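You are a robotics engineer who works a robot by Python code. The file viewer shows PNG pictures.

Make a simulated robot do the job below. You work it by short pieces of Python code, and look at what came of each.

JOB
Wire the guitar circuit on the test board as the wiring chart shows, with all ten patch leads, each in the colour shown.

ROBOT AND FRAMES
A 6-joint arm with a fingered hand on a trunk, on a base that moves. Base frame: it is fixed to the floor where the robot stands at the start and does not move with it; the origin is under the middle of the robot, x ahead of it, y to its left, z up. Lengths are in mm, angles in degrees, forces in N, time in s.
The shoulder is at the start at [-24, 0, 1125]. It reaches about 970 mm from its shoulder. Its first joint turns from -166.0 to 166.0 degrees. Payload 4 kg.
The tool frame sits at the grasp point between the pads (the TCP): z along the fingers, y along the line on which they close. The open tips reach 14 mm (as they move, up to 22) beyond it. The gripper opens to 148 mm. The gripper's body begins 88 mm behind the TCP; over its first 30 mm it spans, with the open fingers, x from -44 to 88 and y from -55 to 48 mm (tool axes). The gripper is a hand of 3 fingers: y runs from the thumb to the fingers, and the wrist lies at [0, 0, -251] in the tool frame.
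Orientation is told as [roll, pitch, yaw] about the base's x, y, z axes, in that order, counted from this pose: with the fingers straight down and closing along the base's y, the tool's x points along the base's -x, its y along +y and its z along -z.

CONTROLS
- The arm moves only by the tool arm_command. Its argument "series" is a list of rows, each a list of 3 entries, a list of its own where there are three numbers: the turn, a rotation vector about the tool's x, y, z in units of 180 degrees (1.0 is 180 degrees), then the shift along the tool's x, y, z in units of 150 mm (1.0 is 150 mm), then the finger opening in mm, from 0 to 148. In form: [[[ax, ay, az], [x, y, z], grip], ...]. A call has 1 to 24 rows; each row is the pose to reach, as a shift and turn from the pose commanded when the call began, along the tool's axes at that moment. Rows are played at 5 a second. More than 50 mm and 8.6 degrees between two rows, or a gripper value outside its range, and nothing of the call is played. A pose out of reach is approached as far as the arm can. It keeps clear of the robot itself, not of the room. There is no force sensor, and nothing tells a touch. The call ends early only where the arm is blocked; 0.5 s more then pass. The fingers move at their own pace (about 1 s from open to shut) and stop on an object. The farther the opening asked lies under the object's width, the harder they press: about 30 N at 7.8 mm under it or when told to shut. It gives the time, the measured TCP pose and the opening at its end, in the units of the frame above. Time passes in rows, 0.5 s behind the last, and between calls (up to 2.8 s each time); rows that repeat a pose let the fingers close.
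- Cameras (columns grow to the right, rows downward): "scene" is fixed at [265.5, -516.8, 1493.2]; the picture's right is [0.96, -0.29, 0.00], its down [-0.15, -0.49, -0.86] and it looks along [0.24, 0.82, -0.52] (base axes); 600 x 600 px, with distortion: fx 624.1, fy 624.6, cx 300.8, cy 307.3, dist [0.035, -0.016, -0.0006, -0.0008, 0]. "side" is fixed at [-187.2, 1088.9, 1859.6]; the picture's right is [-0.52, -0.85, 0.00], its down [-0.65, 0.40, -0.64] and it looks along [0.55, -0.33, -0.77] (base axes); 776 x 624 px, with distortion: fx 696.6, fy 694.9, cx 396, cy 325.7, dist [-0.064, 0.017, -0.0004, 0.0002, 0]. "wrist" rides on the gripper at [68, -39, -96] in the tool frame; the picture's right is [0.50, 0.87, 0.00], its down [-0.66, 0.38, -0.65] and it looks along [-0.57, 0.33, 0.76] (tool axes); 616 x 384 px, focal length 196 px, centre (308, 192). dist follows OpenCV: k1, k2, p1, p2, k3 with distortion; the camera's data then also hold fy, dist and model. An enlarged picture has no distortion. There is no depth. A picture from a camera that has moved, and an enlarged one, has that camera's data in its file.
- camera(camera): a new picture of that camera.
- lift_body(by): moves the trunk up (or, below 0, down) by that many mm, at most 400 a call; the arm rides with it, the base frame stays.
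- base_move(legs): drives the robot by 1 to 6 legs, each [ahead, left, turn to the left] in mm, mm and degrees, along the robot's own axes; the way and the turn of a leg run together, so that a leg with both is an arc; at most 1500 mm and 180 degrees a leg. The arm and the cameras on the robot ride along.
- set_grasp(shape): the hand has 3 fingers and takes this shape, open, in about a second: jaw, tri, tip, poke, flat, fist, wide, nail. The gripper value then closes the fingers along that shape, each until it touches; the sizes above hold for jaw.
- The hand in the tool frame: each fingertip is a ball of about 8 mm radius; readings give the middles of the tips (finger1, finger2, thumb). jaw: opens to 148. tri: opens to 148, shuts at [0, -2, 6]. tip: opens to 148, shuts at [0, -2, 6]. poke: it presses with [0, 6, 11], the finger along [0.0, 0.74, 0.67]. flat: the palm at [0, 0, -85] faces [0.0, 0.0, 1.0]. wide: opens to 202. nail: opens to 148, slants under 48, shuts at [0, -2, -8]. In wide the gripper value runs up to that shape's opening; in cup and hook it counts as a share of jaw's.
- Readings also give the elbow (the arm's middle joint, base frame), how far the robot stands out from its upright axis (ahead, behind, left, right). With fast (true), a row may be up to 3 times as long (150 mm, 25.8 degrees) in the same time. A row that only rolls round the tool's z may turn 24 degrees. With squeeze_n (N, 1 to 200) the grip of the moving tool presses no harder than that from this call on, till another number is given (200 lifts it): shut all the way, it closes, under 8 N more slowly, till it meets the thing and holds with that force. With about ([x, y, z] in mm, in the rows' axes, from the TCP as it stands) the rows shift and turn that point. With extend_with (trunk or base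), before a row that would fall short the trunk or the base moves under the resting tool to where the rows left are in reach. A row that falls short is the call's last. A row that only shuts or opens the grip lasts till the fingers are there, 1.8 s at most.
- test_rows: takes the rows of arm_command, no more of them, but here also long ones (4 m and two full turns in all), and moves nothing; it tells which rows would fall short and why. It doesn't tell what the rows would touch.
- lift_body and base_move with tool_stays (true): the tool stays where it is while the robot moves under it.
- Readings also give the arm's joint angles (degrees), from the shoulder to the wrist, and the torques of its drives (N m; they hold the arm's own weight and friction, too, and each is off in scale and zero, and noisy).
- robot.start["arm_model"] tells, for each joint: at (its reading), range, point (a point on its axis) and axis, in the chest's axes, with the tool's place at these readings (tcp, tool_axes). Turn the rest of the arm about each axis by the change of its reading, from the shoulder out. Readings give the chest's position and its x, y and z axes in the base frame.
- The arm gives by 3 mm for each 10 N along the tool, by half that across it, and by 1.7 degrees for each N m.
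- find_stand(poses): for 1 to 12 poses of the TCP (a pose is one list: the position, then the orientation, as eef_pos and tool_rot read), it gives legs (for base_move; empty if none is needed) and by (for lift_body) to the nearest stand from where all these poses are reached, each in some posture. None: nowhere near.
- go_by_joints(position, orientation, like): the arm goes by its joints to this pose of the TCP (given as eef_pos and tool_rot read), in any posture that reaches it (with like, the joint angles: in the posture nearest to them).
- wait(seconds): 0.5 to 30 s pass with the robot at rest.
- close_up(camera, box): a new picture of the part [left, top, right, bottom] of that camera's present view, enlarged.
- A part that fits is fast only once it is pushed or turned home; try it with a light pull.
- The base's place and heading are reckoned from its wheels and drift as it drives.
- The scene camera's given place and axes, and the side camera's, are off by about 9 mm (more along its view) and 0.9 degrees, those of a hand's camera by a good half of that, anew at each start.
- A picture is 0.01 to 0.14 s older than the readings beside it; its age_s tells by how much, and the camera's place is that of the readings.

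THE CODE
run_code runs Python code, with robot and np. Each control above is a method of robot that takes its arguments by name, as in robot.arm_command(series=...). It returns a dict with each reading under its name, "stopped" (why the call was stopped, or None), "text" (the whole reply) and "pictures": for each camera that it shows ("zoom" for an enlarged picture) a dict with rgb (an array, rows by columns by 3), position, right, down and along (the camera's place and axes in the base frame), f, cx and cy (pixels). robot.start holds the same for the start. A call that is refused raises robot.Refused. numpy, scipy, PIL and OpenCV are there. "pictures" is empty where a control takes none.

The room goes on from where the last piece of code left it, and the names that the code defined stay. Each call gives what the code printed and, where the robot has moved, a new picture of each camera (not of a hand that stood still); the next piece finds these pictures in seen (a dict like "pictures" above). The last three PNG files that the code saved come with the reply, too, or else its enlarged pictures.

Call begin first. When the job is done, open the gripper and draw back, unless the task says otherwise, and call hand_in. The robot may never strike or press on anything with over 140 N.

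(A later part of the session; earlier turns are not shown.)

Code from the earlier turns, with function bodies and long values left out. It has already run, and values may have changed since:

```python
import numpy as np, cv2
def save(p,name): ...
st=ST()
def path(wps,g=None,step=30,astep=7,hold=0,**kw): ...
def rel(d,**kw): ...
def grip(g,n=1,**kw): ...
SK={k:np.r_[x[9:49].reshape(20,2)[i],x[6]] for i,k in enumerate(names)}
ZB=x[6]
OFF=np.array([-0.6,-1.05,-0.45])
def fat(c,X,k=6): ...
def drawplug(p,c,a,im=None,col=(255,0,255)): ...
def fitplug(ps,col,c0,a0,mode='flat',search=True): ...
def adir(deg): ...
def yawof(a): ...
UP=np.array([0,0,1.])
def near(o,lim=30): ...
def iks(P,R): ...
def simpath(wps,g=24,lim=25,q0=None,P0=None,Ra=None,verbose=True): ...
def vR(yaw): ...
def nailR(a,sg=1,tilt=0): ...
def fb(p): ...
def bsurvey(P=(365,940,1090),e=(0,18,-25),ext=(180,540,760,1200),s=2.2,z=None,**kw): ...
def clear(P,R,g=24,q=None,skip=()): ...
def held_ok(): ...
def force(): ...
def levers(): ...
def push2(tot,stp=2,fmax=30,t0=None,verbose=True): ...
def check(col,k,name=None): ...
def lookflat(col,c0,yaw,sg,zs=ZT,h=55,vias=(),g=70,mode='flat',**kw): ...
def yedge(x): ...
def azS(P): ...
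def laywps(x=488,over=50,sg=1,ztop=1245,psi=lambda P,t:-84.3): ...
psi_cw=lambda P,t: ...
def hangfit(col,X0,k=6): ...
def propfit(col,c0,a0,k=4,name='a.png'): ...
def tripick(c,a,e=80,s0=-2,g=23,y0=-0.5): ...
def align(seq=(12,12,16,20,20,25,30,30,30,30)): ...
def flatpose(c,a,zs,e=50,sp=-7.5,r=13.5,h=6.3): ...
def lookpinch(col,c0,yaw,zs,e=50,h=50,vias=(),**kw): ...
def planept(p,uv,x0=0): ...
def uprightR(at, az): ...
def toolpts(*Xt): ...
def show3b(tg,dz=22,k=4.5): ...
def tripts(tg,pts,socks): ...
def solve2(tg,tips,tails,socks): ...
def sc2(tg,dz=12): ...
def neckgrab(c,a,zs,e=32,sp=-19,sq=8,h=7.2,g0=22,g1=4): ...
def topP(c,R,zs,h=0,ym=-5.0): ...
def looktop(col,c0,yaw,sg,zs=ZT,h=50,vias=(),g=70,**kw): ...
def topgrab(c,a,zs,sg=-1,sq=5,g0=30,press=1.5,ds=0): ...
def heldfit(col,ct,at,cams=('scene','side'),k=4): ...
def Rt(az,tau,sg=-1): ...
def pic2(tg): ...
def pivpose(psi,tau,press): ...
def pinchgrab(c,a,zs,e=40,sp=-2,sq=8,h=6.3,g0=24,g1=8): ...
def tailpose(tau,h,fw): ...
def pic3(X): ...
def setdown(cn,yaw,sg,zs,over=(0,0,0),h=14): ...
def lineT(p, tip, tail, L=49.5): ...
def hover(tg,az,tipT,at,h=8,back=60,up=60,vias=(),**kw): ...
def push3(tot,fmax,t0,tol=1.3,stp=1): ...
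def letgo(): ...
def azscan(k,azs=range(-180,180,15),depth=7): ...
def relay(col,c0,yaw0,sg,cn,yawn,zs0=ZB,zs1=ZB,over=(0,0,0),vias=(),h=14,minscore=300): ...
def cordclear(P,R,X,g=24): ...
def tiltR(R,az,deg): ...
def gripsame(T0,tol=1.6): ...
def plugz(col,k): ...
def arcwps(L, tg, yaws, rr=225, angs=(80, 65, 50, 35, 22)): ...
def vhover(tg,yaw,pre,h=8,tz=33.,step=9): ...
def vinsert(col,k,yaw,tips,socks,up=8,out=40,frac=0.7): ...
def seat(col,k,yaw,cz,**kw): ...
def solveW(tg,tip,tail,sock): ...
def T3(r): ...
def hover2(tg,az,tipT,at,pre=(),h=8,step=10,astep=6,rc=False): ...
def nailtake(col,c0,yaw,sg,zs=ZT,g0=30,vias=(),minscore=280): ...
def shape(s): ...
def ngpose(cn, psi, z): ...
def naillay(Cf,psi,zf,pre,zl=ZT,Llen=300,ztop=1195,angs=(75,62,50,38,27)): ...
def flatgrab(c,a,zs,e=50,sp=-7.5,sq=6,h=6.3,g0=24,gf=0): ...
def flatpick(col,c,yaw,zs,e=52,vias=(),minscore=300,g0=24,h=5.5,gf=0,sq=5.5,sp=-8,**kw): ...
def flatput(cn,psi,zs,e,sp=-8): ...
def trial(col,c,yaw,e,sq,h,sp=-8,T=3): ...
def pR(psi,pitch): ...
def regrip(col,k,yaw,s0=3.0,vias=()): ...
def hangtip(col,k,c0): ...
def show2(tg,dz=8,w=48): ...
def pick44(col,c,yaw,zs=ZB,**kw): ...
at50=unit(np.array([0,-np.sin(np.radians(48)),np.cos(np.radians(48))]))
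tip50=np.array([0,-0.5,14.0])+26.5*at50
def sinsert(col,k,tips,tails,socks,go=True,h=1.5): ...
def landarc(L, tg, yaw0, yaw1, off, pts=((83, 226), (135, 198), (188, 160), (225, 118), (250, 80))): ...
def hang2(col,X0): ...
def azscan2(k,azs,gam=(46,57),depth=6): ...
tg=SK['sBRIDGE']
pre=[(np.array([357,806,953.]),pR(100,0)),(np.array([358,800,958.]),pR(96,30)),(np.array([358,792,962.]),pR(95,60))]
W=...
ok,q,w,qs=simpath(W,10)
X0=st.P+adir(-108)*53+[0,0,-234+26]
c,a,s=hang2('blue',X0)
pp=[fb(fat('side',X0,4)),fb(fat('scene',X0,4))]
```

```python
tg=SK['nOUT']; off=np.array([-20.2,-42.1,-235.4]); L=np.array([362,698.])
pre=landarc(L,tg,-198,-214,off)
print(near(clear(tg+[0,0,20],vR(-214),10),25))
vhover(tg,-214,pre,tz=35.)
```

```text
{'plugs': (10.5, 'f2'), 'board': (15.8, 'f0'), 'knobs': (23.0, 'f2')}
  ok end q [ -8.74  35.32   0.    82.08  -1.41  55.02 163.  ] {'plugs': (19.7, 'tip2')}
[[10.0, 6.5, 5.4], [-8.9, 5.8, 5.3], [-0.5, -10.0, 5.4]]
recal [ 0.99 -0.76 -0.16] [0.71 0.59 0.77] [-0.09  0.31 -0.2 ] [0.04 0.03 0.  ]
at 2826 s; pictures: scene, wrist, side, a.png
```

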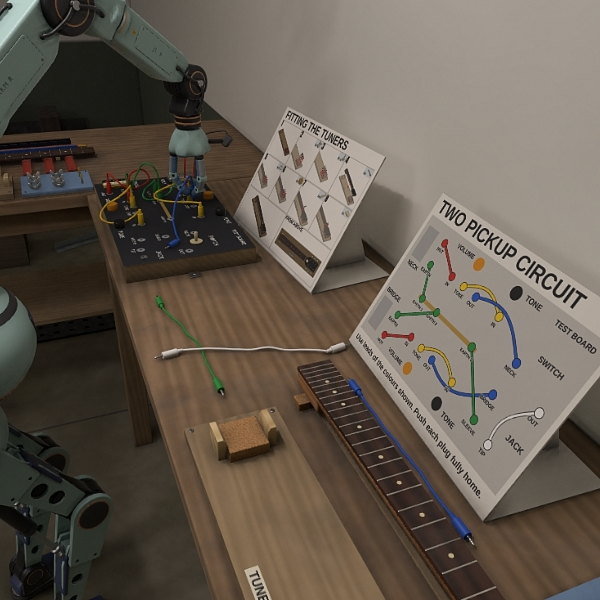

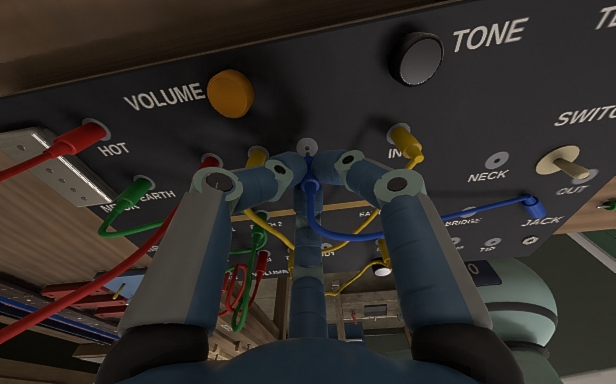

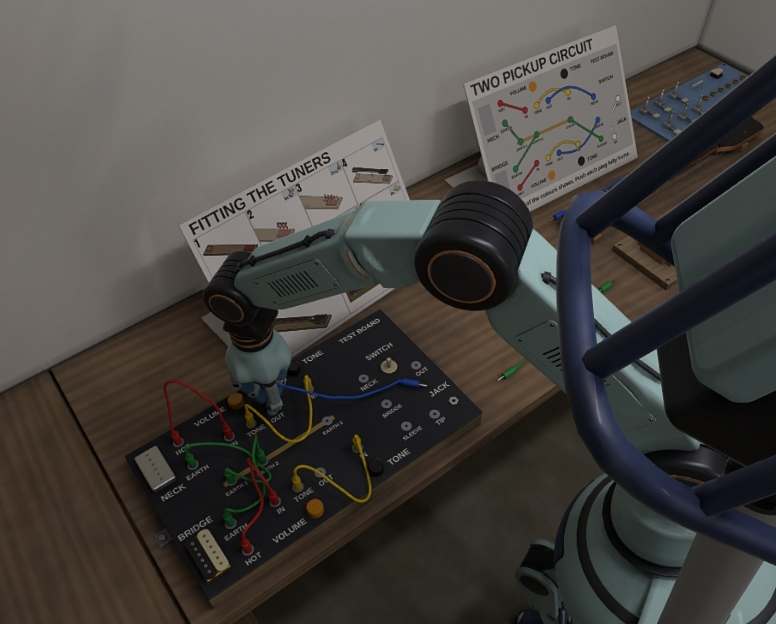

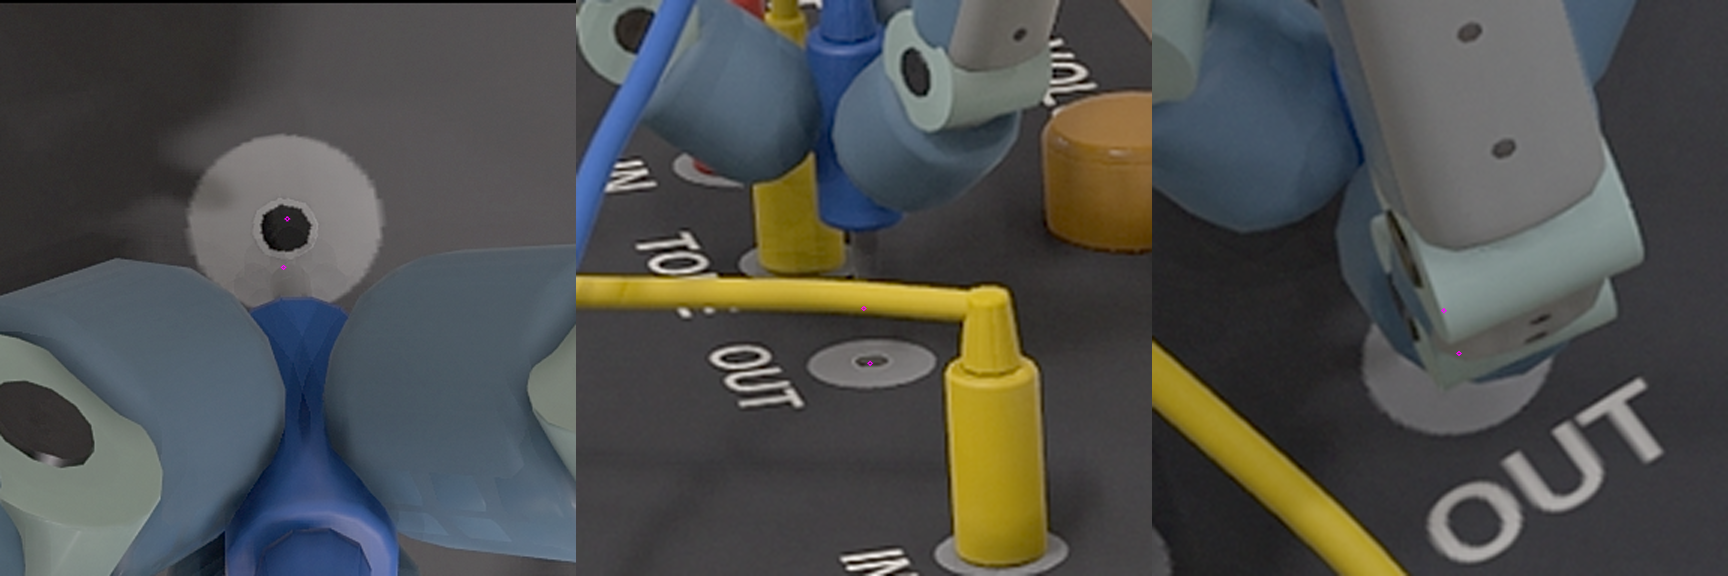

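```python
ok=vinsert('blue','nOUT',-214,[(293,273),(865,295),None],[(285,228),(871,361),None],up=4,out=45); print(ok)
if ok:
    rel([0,0,110],step=15,hold=1)
    T=bsurvey(P=(380,840,1100),e=(0,15,-25),ext=(230,540,640,1020),s=2.2); save(T[1],'b.png')
```

```text
tip-tg [ 0.25 -0.48  9.46] res [0.58 0.58] tip tool [ 0.93  0.43 33.38] ang [-0.8  1.8] world axis [ 0.01 -0.03 -1.  ]
2:0 4:2 6:3 8:5 10:6 12:9 14:11 16:14 18:12 20:13 22:15 [[9.7, 5.9, 5.0], [-8.9, 5.8, 5.3], [0.6, -9.2, 4.5]]
clear {'plugs': (11.5, 'tip2')}
  ok end q [ -8.6   36.12   0.    82.31  -1.41  54.   162.88] {'plugs': (11.6, 'tip2'), 'knobs': (24.9, 'tip2')}
err [-0.5  1.6  0.2]
shut [[8.0, 4.0, 7.0], [-7.1, 3.9, 6.0], [0.1, -7.5, 6.2]]
1.8:5 1.3:9 0.9:14 0.7:16 -0.4:20 [[7.2, 3.5, 6.2], [-7.1, 3.9, 6.0], [0.1, -7.5, 6.2]]
open [[22.6, 13.0, 5.9], [-21.2, 12.2, 5.1], [-0.3, -24.5, 6.0]] [ 0.   2.  -0.3]
nOUT centre [ 0.46 -0.46 13.36] axis [-0.01  0.02 -1.  ] score 183
True
  ok end q [  3.64  15.38   0.    92.07  12.51  74.85 -43.46] {}
at 2868 s; pictures: scene, wrist, side, a.png, b.png
```

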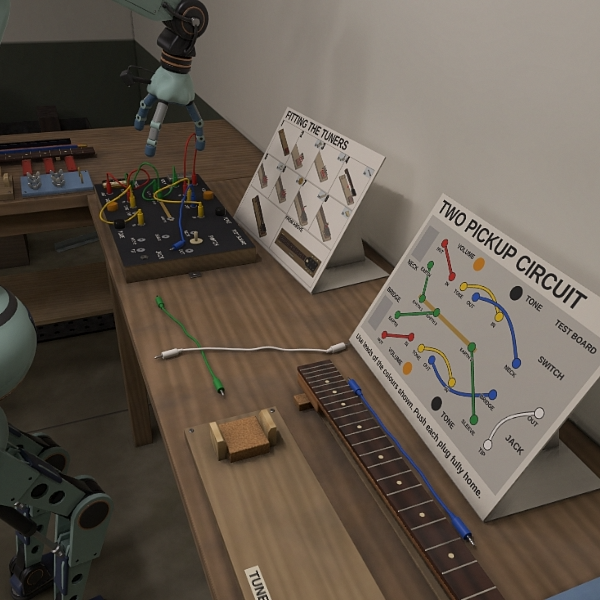

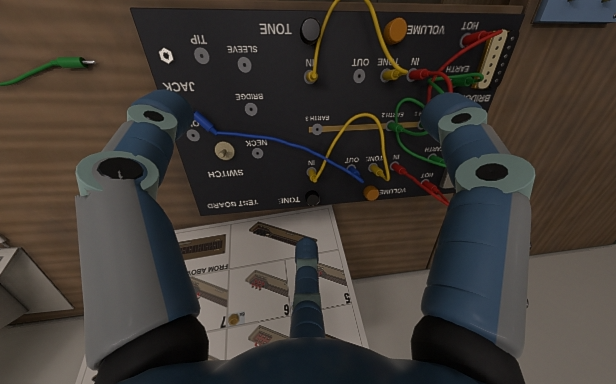

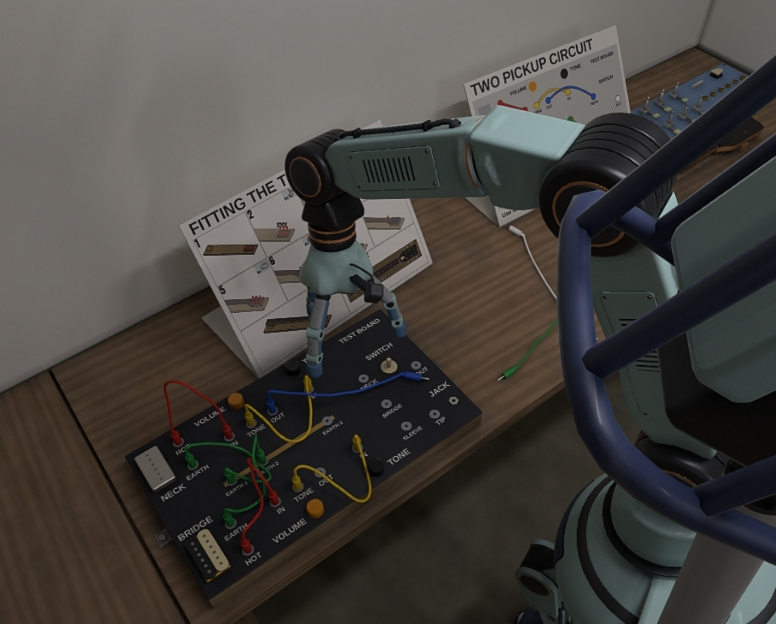

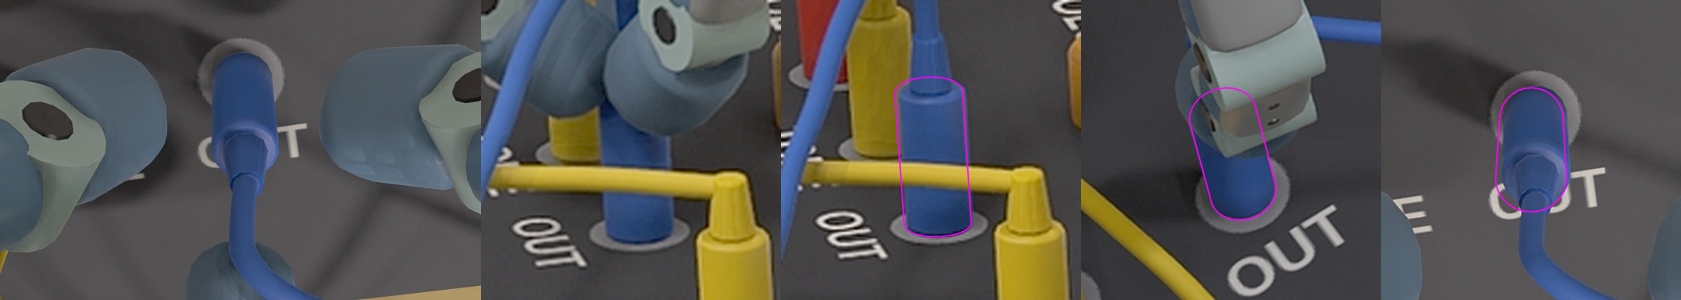

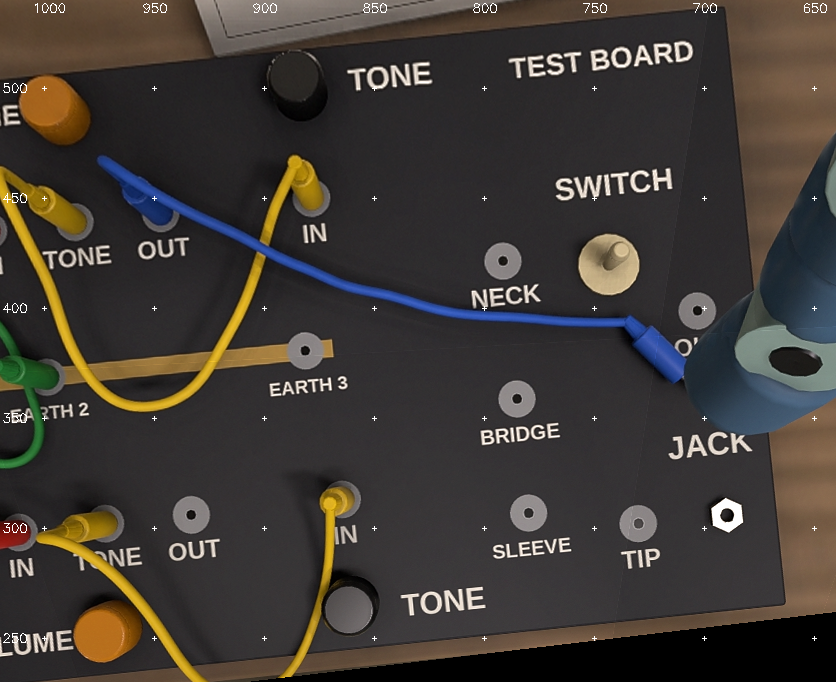

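```python
X=np.array([378,719,ZB+6]); pp=[fb(fat('side',X,6)),fb(fat('scene',X,6))]
c,a,s=fitplug(pp,'blue',X,adir(-136),'free'); print(c,a,yawof(a),s)
save(np.hstack([cv2.resize(drawplug(p,c,a),(500,450)) for p in pp]),'a.png')
for cc,yw in [(c,yawof(a)),(np.array([360,725.]),-100),(np.array([355,730.]),-110),(np.array([355,730.]),-90)]:
    P,R=flatpose(np.r_[cc[:2],ZB+6],adir(yw),ZB,44); print(cc,yw,near(clear(P,R,24),25),[q.round() for q in iks(P,R)])
azscan2('sNECK',range(-170,181,15))
```

```text
[377.79 719.39 906.74] [-0.7  -0.71 -0.  ] -134.81740225497114 348.8368550994887
[377.79 719.39 906.74] -134.81740225497114 {'board': (-0.1, 'f0'), 'switch': (4.1, 'f1')} [array([  3.,  46.,   0.,  82., -13.,  88., -13.])]
[360. 725.] -100 {'board': (0.1, 'f0'), 'switch': (9.3, 'f1')} [array([ -8.,  39.,   0.,  99., -31.,  74., -22.]), array([ -8.,  39.,   0.,  99., 149., -74., 158.])]
[355. 730.] -110 {'board': (-0.0, 'f0'), 'switch': (9.0, 'f1')} [array([ -6.,  41.,   0.,  95., -25.,  79., -19.]), array([ -6.,  41.,   0.,  95., 155., -79., 161.])]
[355. 730.] -90 {'board': (-0.1, 'f1'), 'switch': (21.2, 'f1')} [array([-12.,  37.,   0., 105., -37.,  70., -23.]), array([-12.,  37.,   0., 105., 143., -70., 157.])]
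sNECK -170 (None, {'plugs': (19.9, 'cam')}) (None, {'plugs': (8.0, 'cam'), 'knobs': (18.0, 'cam')})
sNECK -155 (None, {}) (None, {'switch': (19.3, 'f1')})
sNECK -140 ([14, 142, 148, 38, -170], {}) (None, {'switch': (17.7, 'f2')})
sNECK -125 ([22, 137, 120, 40, -161], {'switch': (14.0, 'f2')}) (None, {'switch': (9.2, 'f2')})
sNECK -110 ([26, 129, 96, 44, -154], {'switch': (2.2, 'f2')}) ([30, 131, 102, 58, -166], {'switch': (1.5, 'f2')})
sNECK -95 ([28, 120, 76, 51, -148], {'switch': (-8.8, 'f2')}) ([32, 120, 83, 62, -158], {'switch': (-9.1, 'f2')})
sNECK -80 ([28, 110, 62, 59, -146], {'switch': (-4.1, 'f2')}) ([31, 108, 67, 69, -153], {'switch': (-4.1, 'f2')})
sNECK -65 ([26, 100, 50, 68, -146], {'switch': (8.0, 'f2')}) ([29, 96, 55, 77, -151], {'switch': (4.4, 'f2')})
sNECK -50 ([24, 89, 40, 77, -147], {'switch': (17.4, 'f2')}) ([26, 84, 45, 87, -150], {'switch': (13.4, 'f2')})
sNECK -35 ([21, 79, 32, 85, -151], {}) ([23, 71, 36, 96, -152], {'switch': (18.8, 'f0')})
sNECK -20 ([17, 70, 25, 93, -156], {}) ([18, 59, 28, 106, -155], {'tchart': (-3.8, 'body-251')})
sNECK -5 ([13, 62, 17, 100, -163], {}) ([14, 48, 20, 115, -161], {'tchart': (-23.1, 'body-251')})
sNECK 10 ([9, 56, 9, 105, -171], {'tchart': (16.9, 'body-251')}) (None, {'tchart': (-29.4, 'body-251')})
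sNECK 25 (None, {}) (None, {'tchart': (-22.8, 'body-251')})
sNECK 40 ([1, 56, -8, 104, 170], {}) (None, {'tchart': (-2.8, 'body-251'), 'knobs': (16.0, 'f2')})
sNECK 55 ([-4, 62, -16, 100, 162], {'plugs': (11.5, 'f2')}) ([-4, 48, -20, 114, 160], {'plugs': (10.3, 'f2'), 'knobs': (13.0, 'f2')})
sNECK 70 ([-7, 70, -24, 93, 155], {'plugs': (-3.5, 'f2')}) ([-9, 60, -28, 105, 155], {'plugs': (-9.5, 'f2'), 'knobs': (18.3, 'cam')})
sNECK 85 ([-11, 79, -32, 85, 150], {'plugs': (7.6, 'f2')}) ([-13, 72, -36, 95, 151], {'plugs': (5.5, 'f2'), 'knobs': (14.6, 'cam')})
sNECK 100 ([-14, 90, -40, 76, 147], {}) ([-17, 84, -44, 86, 150], {'plugs': (13.1, 'cam')})
sNECK 115 ([-17, 100, -49, 67, 145], {'plugs': (18.9, 'cam')}) ([-20, 97, -55, 76, 150], {'plugs': (-3.1, 'cam')})
sNECK 130 ([-18, 111, -61, 58, 145], {}) ([-22, 109, -67, 67, 153], {})
sNECK 145 ([-18, 121, -76, 50, 148], {}) ([-22, 121, -83, 60, 159], {'plugs': (7.0, 'palm')})
sNECK 160 ([-16, 130, -96, 43, 154], {}) ([-20, 131, -103, 56, 166], {'plugs': (15.9, 'cam')})
sNECK 175 ([-11, 137, -122, 39, 163], {'plugs': (14.5, 'cam')}) (None, {'plugs': (-7.6, 'cam')})
at 2868 s; pictures: a.png
```

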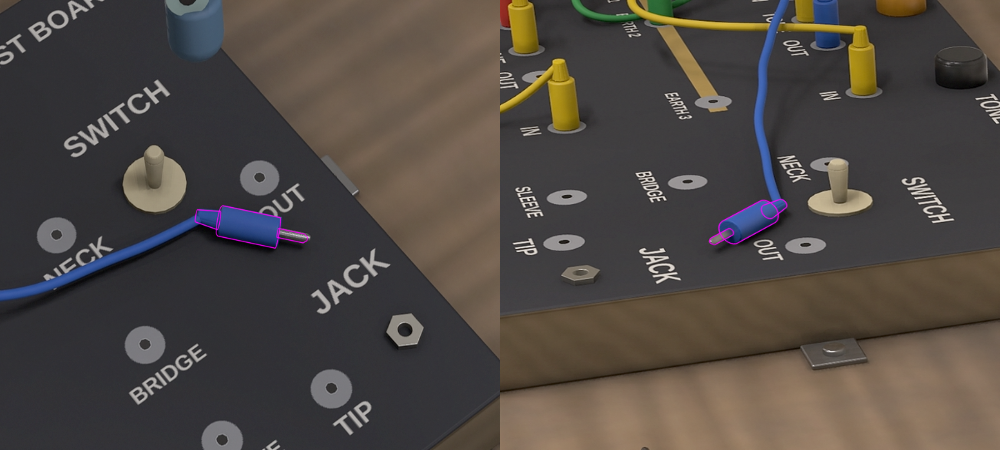

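```python
for sg in (1,-1):
    R=nailR(a,sg); P=topP(c,R,ZB,0)
    print(sg,near(clear(P+OFF,R,30),25),near(clear(P+OFF+UP*50,R,70),25),[q.round() for q in iks(P,R)])
    Rn=nailR(adir(-102),sg); Pn=topP(np.array([343,730,ZB+6]),Rn,ZB,0); print('  ',near(clear(Pn+OFF,Rn,32),25),[q.round() for q in iks(Pn,Rn)])
for cc,yw in [(np.array([343,730.]),-102),(np.array([343,730.]),-115),(np.array([343,730.]),-90),(np.array([340,735.]),-130)]:
    P,R=flatpose(np.r_[cc[:2],ZB+6],adir(yw),ZB,44); print(cc,yw,near(clear(P,R,24),25),[q.round() for q in iks(P,R)])
```

```text
1 {'board': (9.5, 'f0'), 'switch': (20.3, 'tip1')} {} [array([  11.,   20.,    0.,  121.,    3.,   31., -119.])]
   {'board': (9.6, 'f1')} [array([   8.,   16.,    0.,  127.,    2.,   29., -148.])]
-1 {'switch': (3.8, 'f0'), 'board': (9.5, 'f1')} {} [array([ 12.,  20.,   0., 121.,   3.,  32.,  60.])]
   {'board': (9.6, 'f0')} [array([  9.,  17.,   0., 126.,   2.,  29.,  31.])]
[343. 730.] -102 {'board': (-0.0, 'f1'), 'switch': (21.6, 'f1')} [array([ -9.,  38.,   0., 101., -29.,  75., -20.]), array([ -9.,  38.,   0., 101., 151., -75., 160.])]
[343. 730.] -115 {'board': (-0.0, 'f1'), 'switch': (9.4, 'f1')} [array([ -6.,  41.,   0.,  95., -22.,  79., -17.]), array([ -6.,  41.,   0.,  95., 158., -79., 163.])]
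[343. 730.] -90 {'board': (-0.1, 'f1')} [array([-13.,  36.,   0., 107., -36.,  70., -22.]), array([-13.,  36.,   0., 107., 144., -70., 158.])]
[340. 735.] -130 {'switch': (-2.4, 'f1'), 'board': (-0.1, 'f0')} [array([ -2.,  43.,   0.,  90., -14.,  84., -12.])]
at 2868 s; pictures: none, as the robot has not moved
```

```python
grip(70,2)
c,a=relay('blue',c,yawof(a),1,(343,729),-97)
```

```text
ok end q [  10.89   13.54    0.    119.85    2.29   39.1  -118.24] {}
plug [378.15 719.32 907.11] yaw -134.5 score 390 {'board': (9.6, 'f2'), 'switch': (20.0, 'tip1')} q [  10.6   13.2    0.   120.5    2.    38.6 -117.8] [-1.3   0.44 -0.51]
down [-0.34  0.33  1.29] [8.35 9.3  8.3 ]
shut 15.3 [[10.5, 7.9, 3.7], [-12.2, 8.3, 5.5], [-0.4, -15.2, 5.9]] [1.06 0.63 1.29] [9.8  8.07 7.79]
  ok end q [   8.06   16.48    0.    127.13    2.22   28.82 -153.41] {'board': (10.5, 'f1')}
[[11.6, 7.2, 5.2], [-13.0, 7.9, 6.4], [-0.5, -14.9, 7.1]]
laid [342.28 728.55 907.11] -100.69584903352255 401.8535540957787
at 2886 s; pictures: scene, wrist, side, a.png, b.png
```

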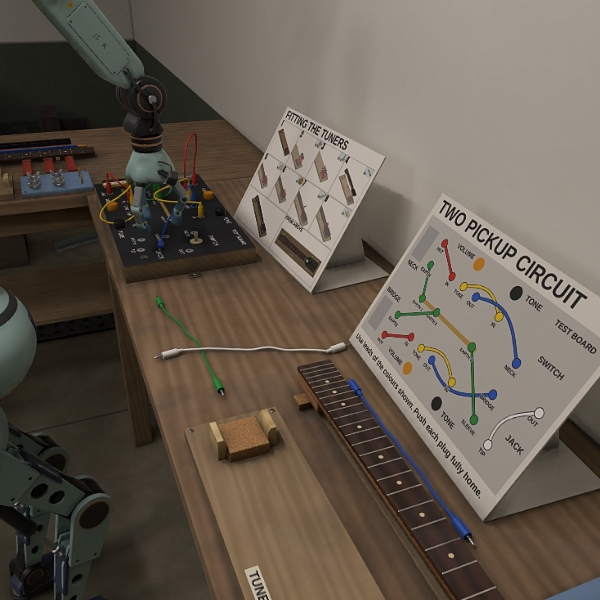

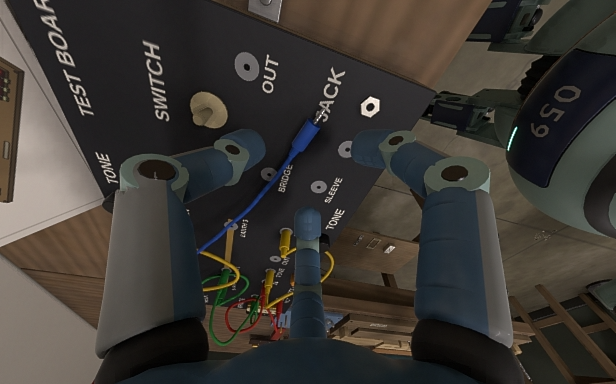

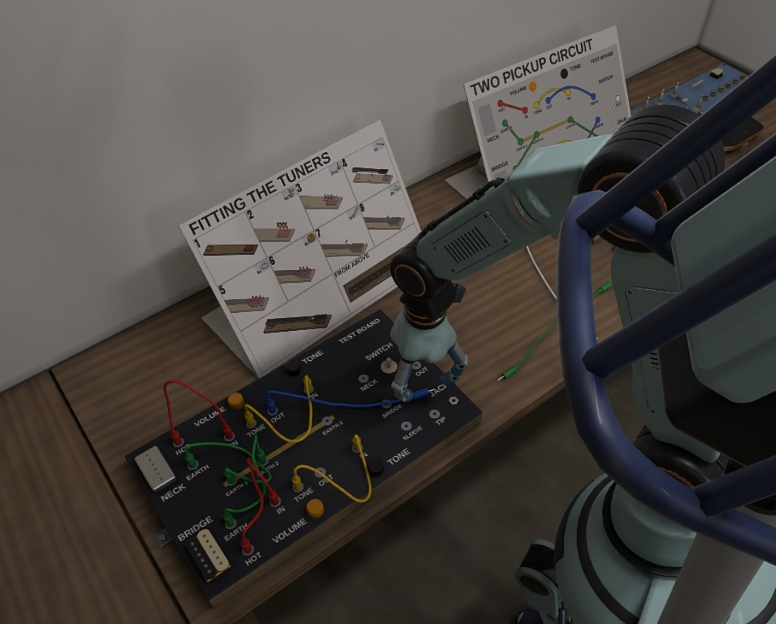

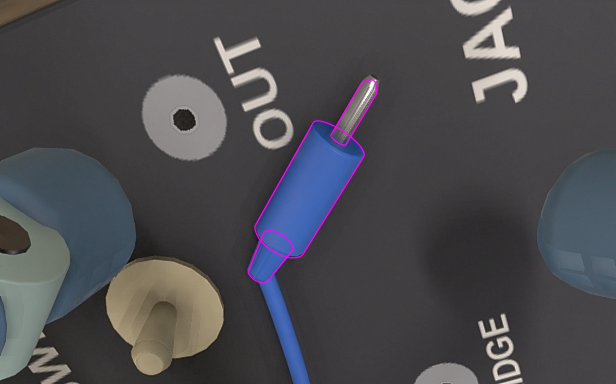

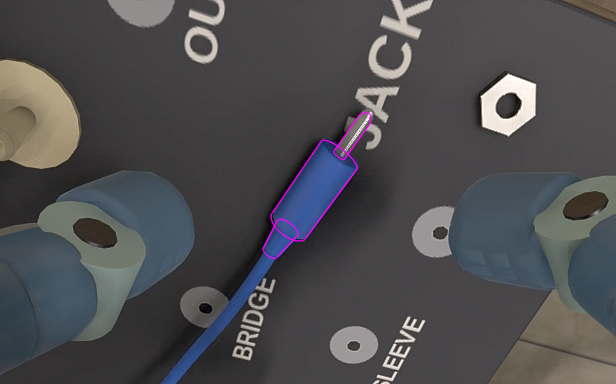

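```python
rel([0,0,30],step=12,hold=1)
ok=pick44('blue',c[:2],yawof(a),zs=ZB,minscore=250); print(ok, st.P, st.q)
if ok:
    tg=SK['sBRIDGE']
    pre=[(np.array([342,742,950.]),pR(-90,0)),(np.array([344,752,956.]),pR(-78,15)),(np.array([350,765,962.]),pR(-75,55))]
    hover2(tg,-75,tip50,at50,pre,h=9)
```

```text
pre {'board': (-0.1, 'f0'), 'switch': (22.5, 'f1')} [array([-10.,  38.,   0., 102., -30.,  74., -20.]), array([-10.,  38.,   0., 102., 150., -74., 160.])]
  ok end q [-11.48  34.06   0.    97.89 -28.08  81.23 -23.11] {}
plug [343.22 730.42 907.11] yaw -100.4 score 364 {'board': (-0.1, 'f1'), 'switch': (22.9, 'f1')} q [-11.8  33.8   0.   98.4 -28.3  80.7 -22.5]
recal [-0.59  1.15 -0.68] [1.09 0.27 0.61] [ 0.22 -0.45  0.27] [0.   0.   0.04]
again [343.09 730.74 907.11] -99.92292575153805
bias [ 0.1 -0.1 -0. ] tips z [ 8.2  6.7 28.8]
shut [[12.6, 4.7, 3.8], [-12.4, 5.4, 3.4], [0.5, -11.6, 4.1]] tips z [ 8.6  8.3 20.1]
lifted [[11.7, 6.4, 4.2], [-12.4, 5.4, 3.4], [0.5, -11.6, 4.1]]
True [345.27 737.91 935.  ] [-10.1  35.9   0.  101.5 -29.5  76.1 -21.6]
  ok end q [  28.67   28.22    0.    119.44   60.59   61.1  -152.42] {}
[[11.6, 5.0, 3.5], [-12.4, 5.4, 3.4], [0.1, -11.1, 4.7]] [ 0.4 -0.4 -0.4] [  28.8   28.     0.   119.9   60.8   60.9 -152.7]
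at 2918 s; pictures: scene, wrist, side, b.png, a.png
```

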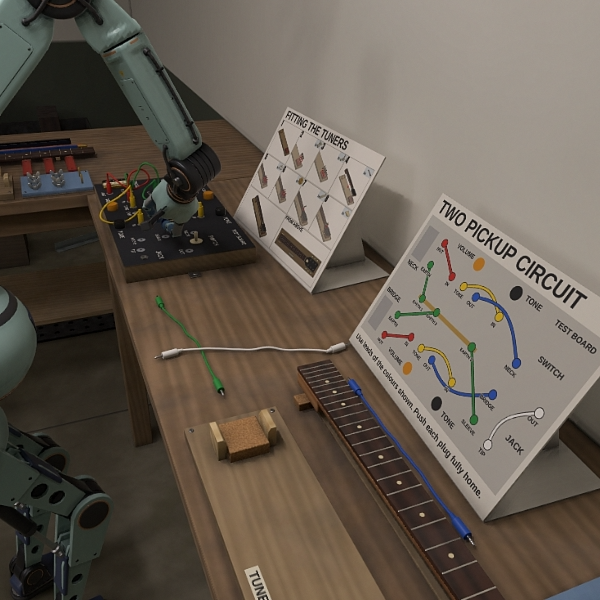

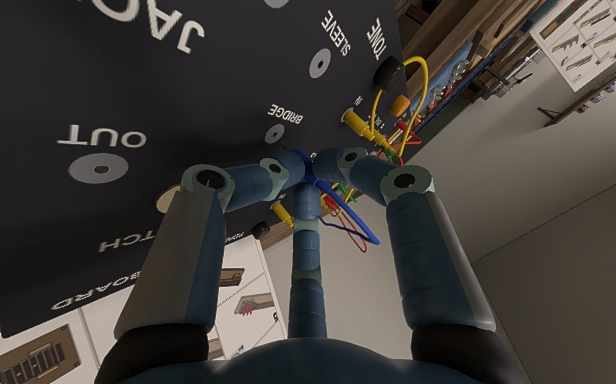

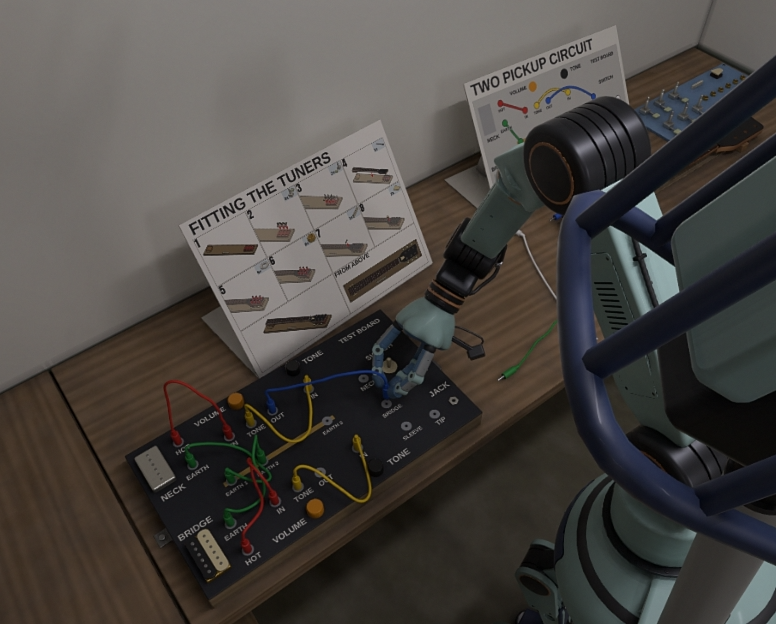

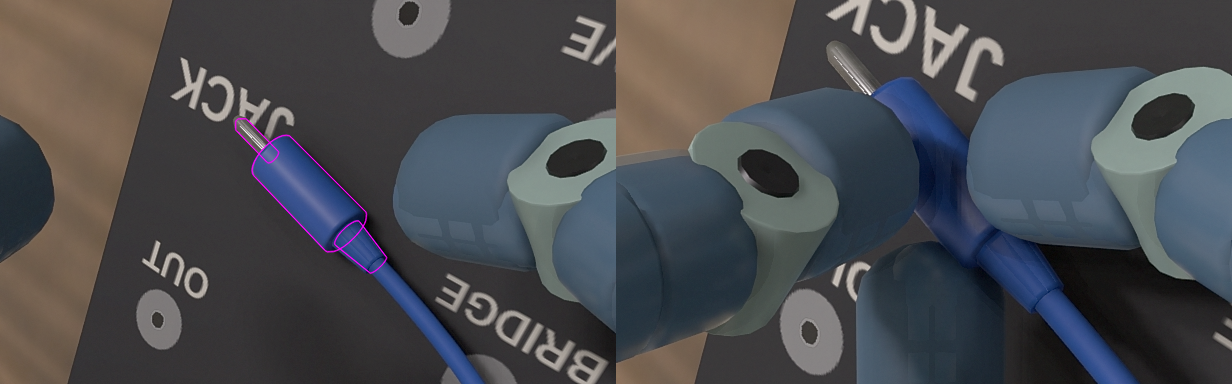

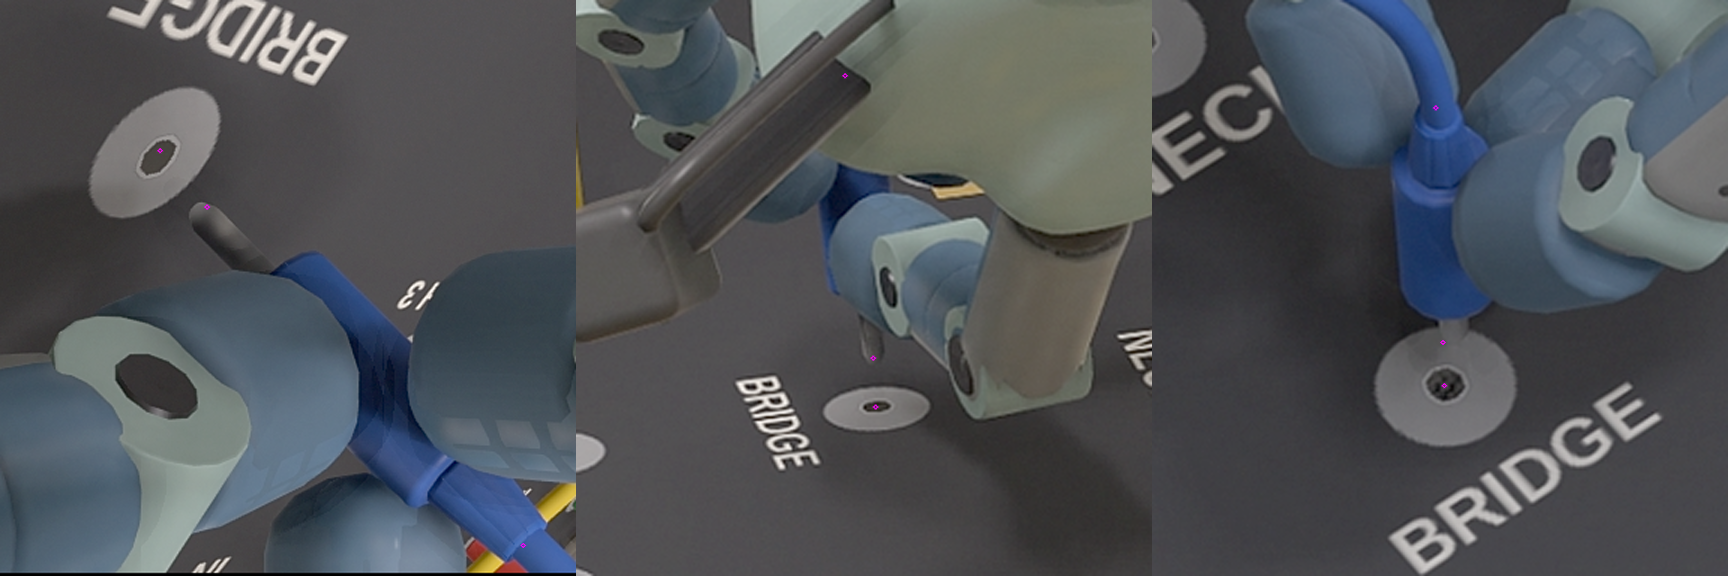

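```python
c=sinsert('blue','sBRIDGE',[(197,208),(874,361),None],[(526,538),None,(1436,119)],[(158,157),(876,407),(1445,385)]); print(c)
for yw in range(-180,180,20):
    print(yw,near(clear(SK['sNECK']+[0,0,20],vR(yw),10),25),near(clear(SK['sNECK']+[0,0,36],vR(yw),34),25),[q.round() for q in iks(SK['sNECK']+[0,0,20],vR(yw)) if q[5]>0])
```

```text
tip-tg [ 0.14 -2.1   8.99] [0.17 0.17] tail-tg [-0.86  0.51 57.61] [0.06 0.06] len 48.7 axis [ 0.02 -0.05 -1.  ] tool [  0.7  -21.25  30.3 ] [-0.   -0.78  0.63]
-1 z 937.7 F -0.6 dtips 0.0 | -2 z 935.9 F -0.3 dtips 0.0 | -3 z 935.9 F -0.5 dtips 0.0 | -4 z 934.2 F -0.4 dtips 1.2 | 
-1 z 934.0 F 1.7 dtips 0.0 | -2 z 933.5 F 1.5 dtips 0.0 | -3 z 932.1 F 2.6 dtips 1.0 | -4 z 931.4 F 1.2 dtips 1.5 | -5 z 929.2 F 0.9 dtips 2.6 | 
depth 9.0 [[11.0, 4.8, 4.4], [-9.8, 5.2, 3.6], [-0.1, -10.9, 3.9]]
open [[19.9, 12.6, 5.6], [-19.9, 12.2, 6.1], [0.6, -22.1, 6.3]] [-0.9   0.13 -0.93]
sBRIDGE centre [-0.9  2.4 23.3] axis [ 0.03 -0.1  -0.99] score 378
[357.13 786.18 924.44]
-180 {'board': (15.8, 'f0'), 'switch': (24.8, 'tip1')} {} [array([  5.,  26.,   0., 107.,   1.,  39., 114.])]
-160 {'board': (15.8, 'f1'), 'switch': (21.0, 'tip1')} {'switch': (21.8, 'tip1')} [array([  5.,  26.,   0., 107.,   1.,  39.,  94.])]
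-140 {'switch': (14.9, 'f1'), 'board': (15.8, 'f1')} {'switch': (14.3, 'tip1')} [array([  5.,  26.,   0., 107.,   1.,  39.,  74.])]
-120 {'switch': (12.1, 'f1'), 'board': (15.8, 'f0')} {'switch': (11.4, 'tip1')} [array([  5.,  26.,   0., 107.,   1.,  39.,  54.])]
-100 {'switch': (15.4, 'f1'), 'board': (15.8, 'f2')} {'switch': (14.9, 'tip1')} [array([  5.,  26.,   0., 107.,   1.,  39.,  34.])]
-80 {'board': (15.8, 'f0'), 'switch': (21.3, 'tip1')} {'switch': (22.8, 'tip1')} [array([  5.,  26.,   0., 107.,   1.,  39.,  14.])]
-60 {'board': (15.8, 'f1'), 'switch': (24.8, 'tip2')} {} [array([  5.,  26.,   0., 107.,   1.,  39.,  -6.])]
-40 {'board': (15.8, 'f2'), 'switch': (21.0, 'tip2')} {'switch': (21.8, 'tip2')} [array([  5.,  26.,   0., 107.,   1.,  39., -26.])]
-20 {'switch': (14.9, 'f2'), 'board': (15.8, 'f2')} {'switch': (14.3, 'tip2')} [array([  5.,  26.,   0., 107.,   1.,  39., -46.])]
0 {'switch': (12.1, 'f2'), 'board': (15.8, 'f1')} {'switch': (11.4, 'tip2')} [array([  5.,  26.,   0., 107.,   1.,  39., -66.])]
20 {'switch': (15.4, 'f2'), 'board': (15.8, 'f0')} {'switch': (14.9, 'tip2')} [array([  5.,  26.,   0., 107.,   1.,  39., -86.])]
40 {'board': (15.8, 'f1'), 'switch': (21.3, 'tip2')} {'switch': (22.8, 'tip2')} [array([   5.,   26.,    0.,  107.,    1.,   39., -106.])]
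60 {'board': (15.8, 'f2'), 'switch': (24.8, 'tip0')} {} [array([   5.,   26.,    0.,  107.,    1.,   39., -126.])]
80 {'board': (15.8, 'f0'), 'switch': (21.0, 'tip0')} {'switch': (21.8, 'tip0')} [array([   5.,   26.,    0.,  107.,    1.,   39., -146.])]
100 {'switch': (14.9, 'f0'), 'board': (15.8, 'f0')} {'switch': (14.3, 'tip0')} [array([   5.,   26.,    0.,  107.,    1.,   39., -166.])]
120 {'switch': (12.1, 'f0'), 'board': (15.8, 'f2')} {'switch': (11.4, 'tip0')} []
140 {'switch': (15.4, 'f0'), 'board': (15.8, 'f1')} {'switch': (14.9, 'tip0')} [array([  5.,  26.,   0., 107.,   1.,  39., 154.])]
160 {'board': (15.8, 'f2'), 'switch': (21.3, 'tip0')} {'switch': (22.8, 'tip0')} [array([  5.,  26.,   0., 107.,   1.,  39., 134.])]
at 2931 s; pictures: scene, wrist, side, b.png, a.png
```

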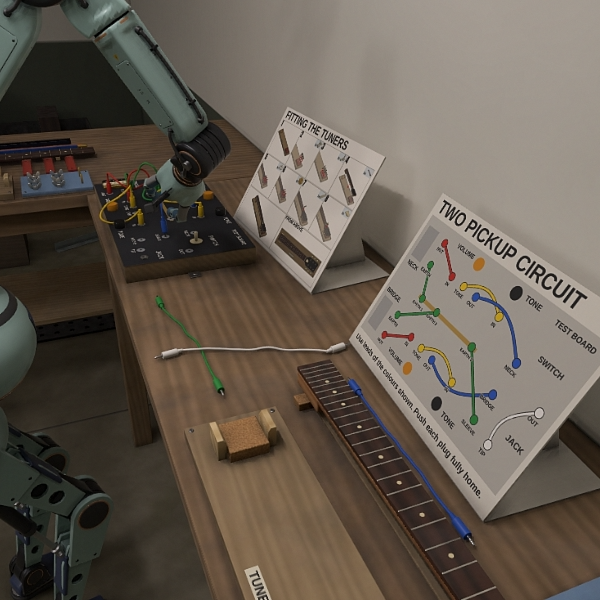

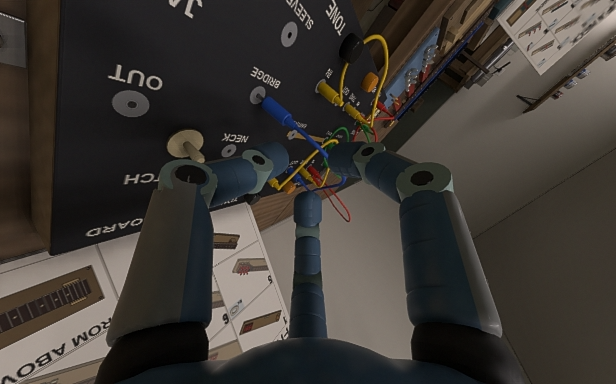

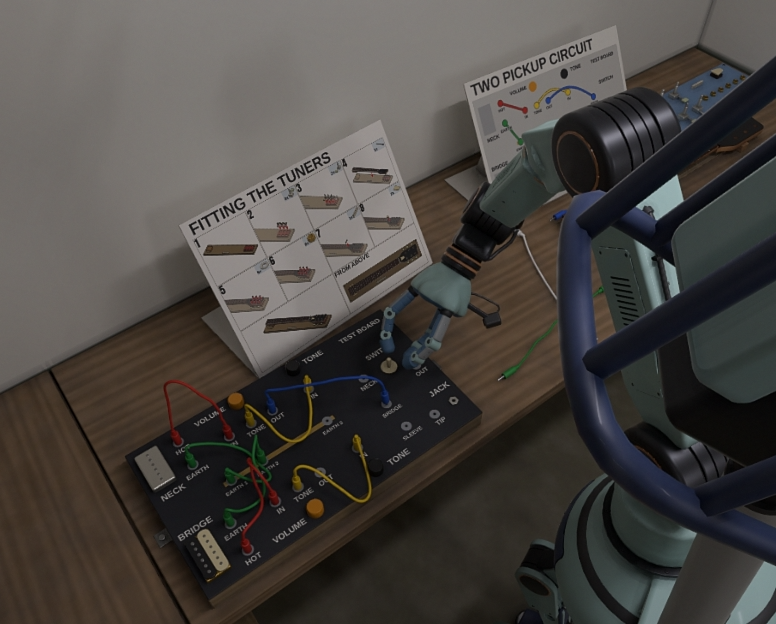

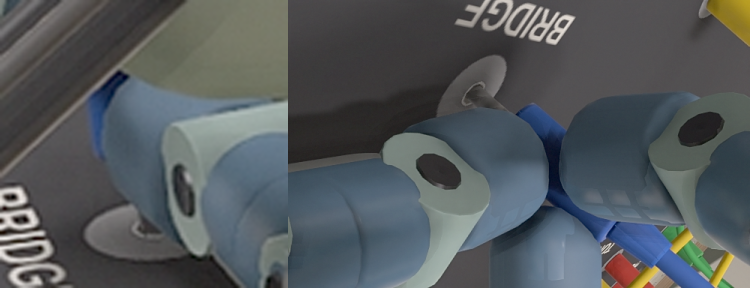

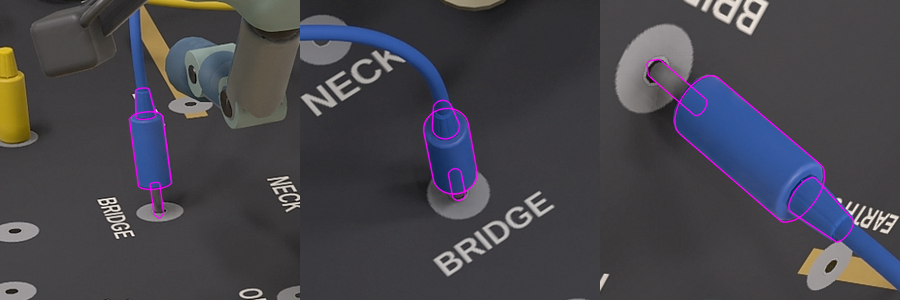

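```python
regrip('blue','sBRIDGE',-25,vias=[st.Pc+[0,-5,50]])
tg=SK['sNECK']
pre=[(np.array([362,800,968.]),vR(-40)),(np.array([372,818,968.]),vR(-55)),(np.array([400,805,968.]),vR(-55))]
vhover(tg,-50,pre,tz=35.)
```

```text
sBRIDGE centre [-0.9  2.4 23.4] axis [ 0.03 -0.1  -0.99] score 378
  ok end q [  1.71  11.5    0.   116.64   0.33  44.2  -37.41] {}
recal [ 0.06 -0.46  0.24] [0.23 0.53 0.84] [-0.15 -0.09 -0.1 ] [0.02 0.05 0.  ]
again [-0.6  3.2 23.4] [ 0.02 -0.11 -0.99] 278
shut [[10.1, 5.4, 3.2], [-10.5, 6.3, 3.8], [-0.5, -12.2, 3.8]]
out [[10.6, 5.9, 4.3], [-10.5, 6.3, 3.8], [-0.5, -12.2, 3.8]]
aligned [[9.7, 6.5, 4.1], [-9.6, 6.4, 4.4], [0.1, -11.6, 3.5]] 13.2
  ok end q [  4.96  22.27   0.   106.27   0.96  43.82 -16.09] {}
[[9.7, 6.5, 4.1], [-9.6, 6.4, 4.4], [0.1, -11.6, 3.5]]
recal [-0.05  0.33 -0.66] [0.58 0.37 0.48] [-0.16  0.35 -0.47] [0.05 0.06 0.08]
at 2961 s; pictures: scene, wrist, side, a.png
```

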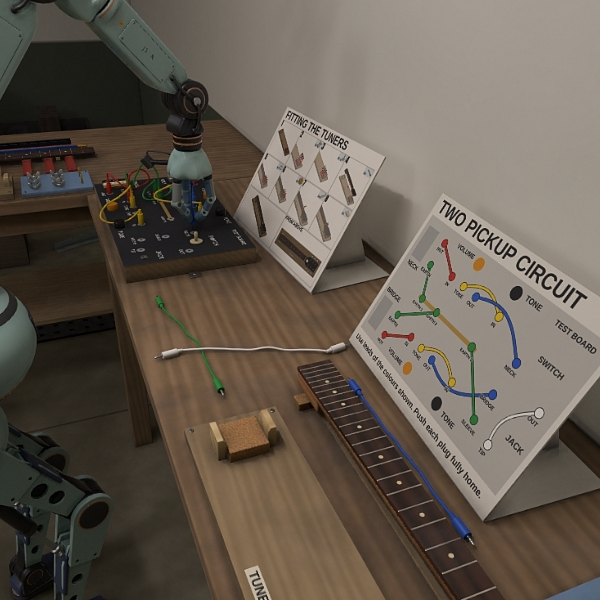

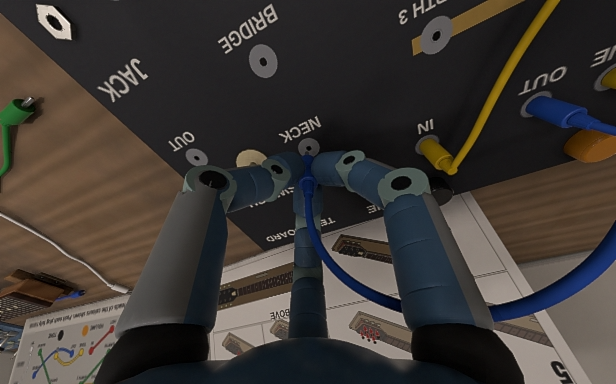

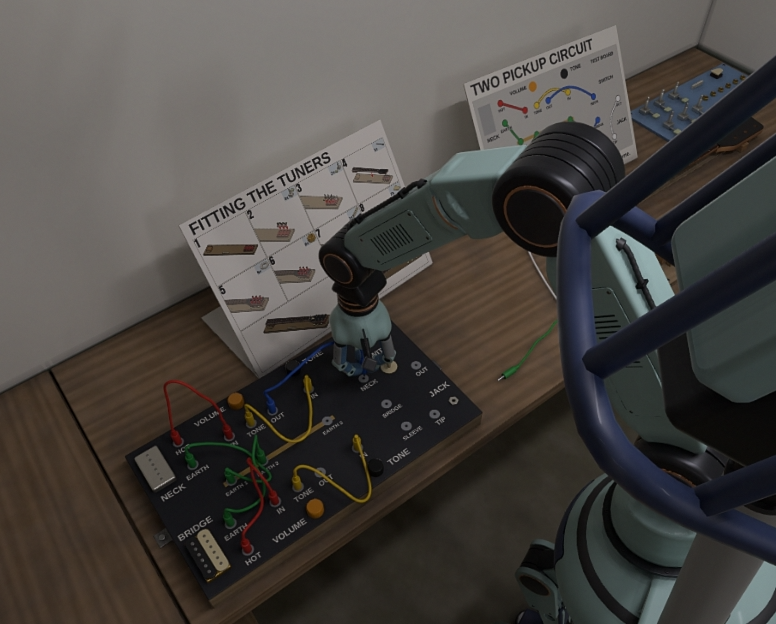

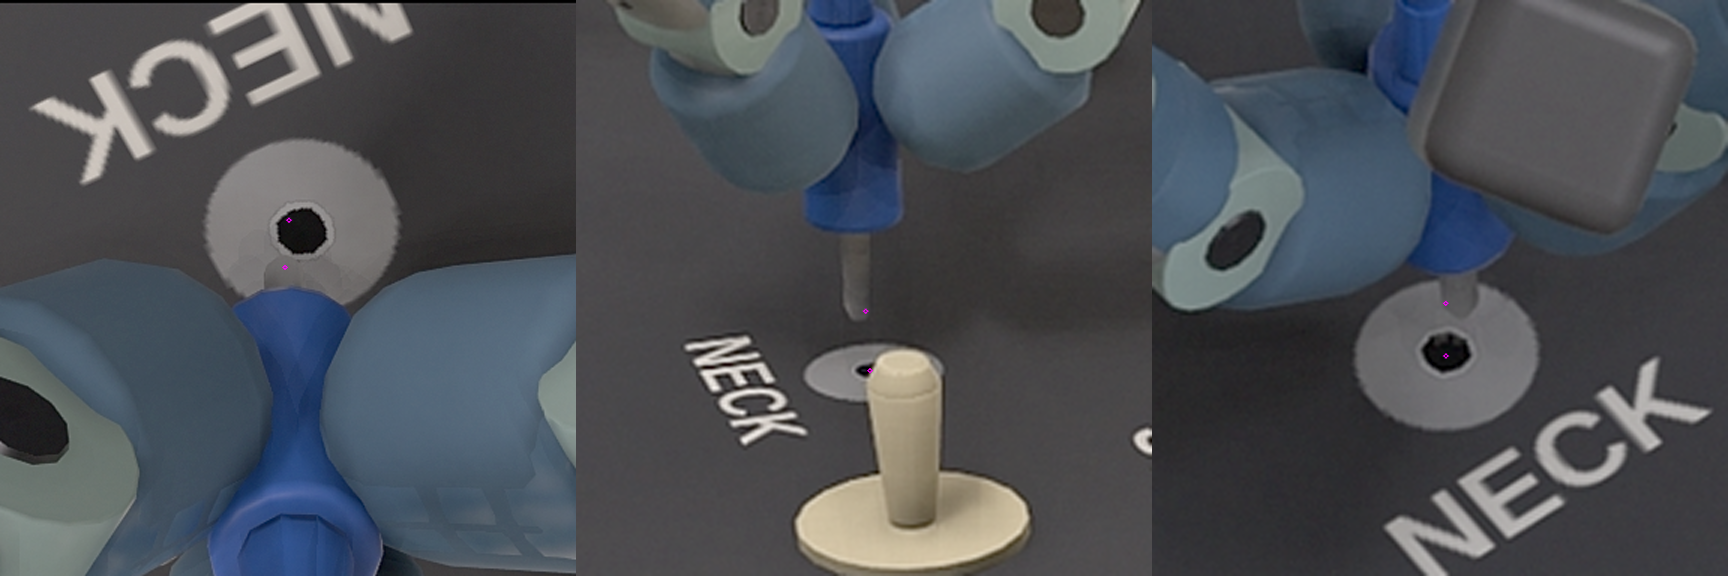

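```python
ok=vinsert('blue','sNECK',-50,[(285,268),(856,317),(1461,310)],[(302,231),(874,371),(1446,352)],up=4,out=45); print(ok)
if ok:
    rel([0,0,110],step=15,hold=1)
    T=bsurvey(P=(360,850,1100),e=(0,15,-25),ext=(230,540,640,1020),s=2.2); save(T[1],'b.png')
```

```text
tip-tg [-1.65 -1.04  8.1 ] res [0.35 0.26 0.1 ] tip tool [ 0.48 -1.66 35.15] ang [3.1 0.9] world axis [-0.06 -0.02 -1.  ]
2:1 4:1 6:4 8:5 10:5 12:6 14:8 16:11 18:13 20:10 22:12 24:17 [[9.1, 6.3, 3.2], [-7.3, 6.3, 4.4], [0.6, -10.4, 3.5]]
clear {}
  ok end q [  4.87  23.37   0.   106.63   0.96  42.37 -16.01] {}
err [-0.5 -0.3 -0.2]
shut [[9.6, 4.2, 3.8], [-8.2, 4.0, 3.9], [-0.1, -6.1, 4.4]]
0.2:-0 -0.3:4 0.6:6 0.1:11 -0.1:14 -0.4:20 [[9.2, 4.1, 4.2], [-7.1, 3.2, 2.8], [-0.5, -4.8, 3.1]]
open [[22.1, 13.2, 6.2], [-22.0, 12.2, 5.9], [0.2, -26.2, 6.0]] [-0.1 -0.1  0.4]
sNECK centre [ 0.36  0.71 14.91] axis [-0.02 -0.01 -1.  ] score 279
True
  ok end q [  1.31  13.48   0.    94.69  12.66  73.68 -41.38] {}
at 2993 s; pictures: scene, wrist, side, a.png, b.png
```

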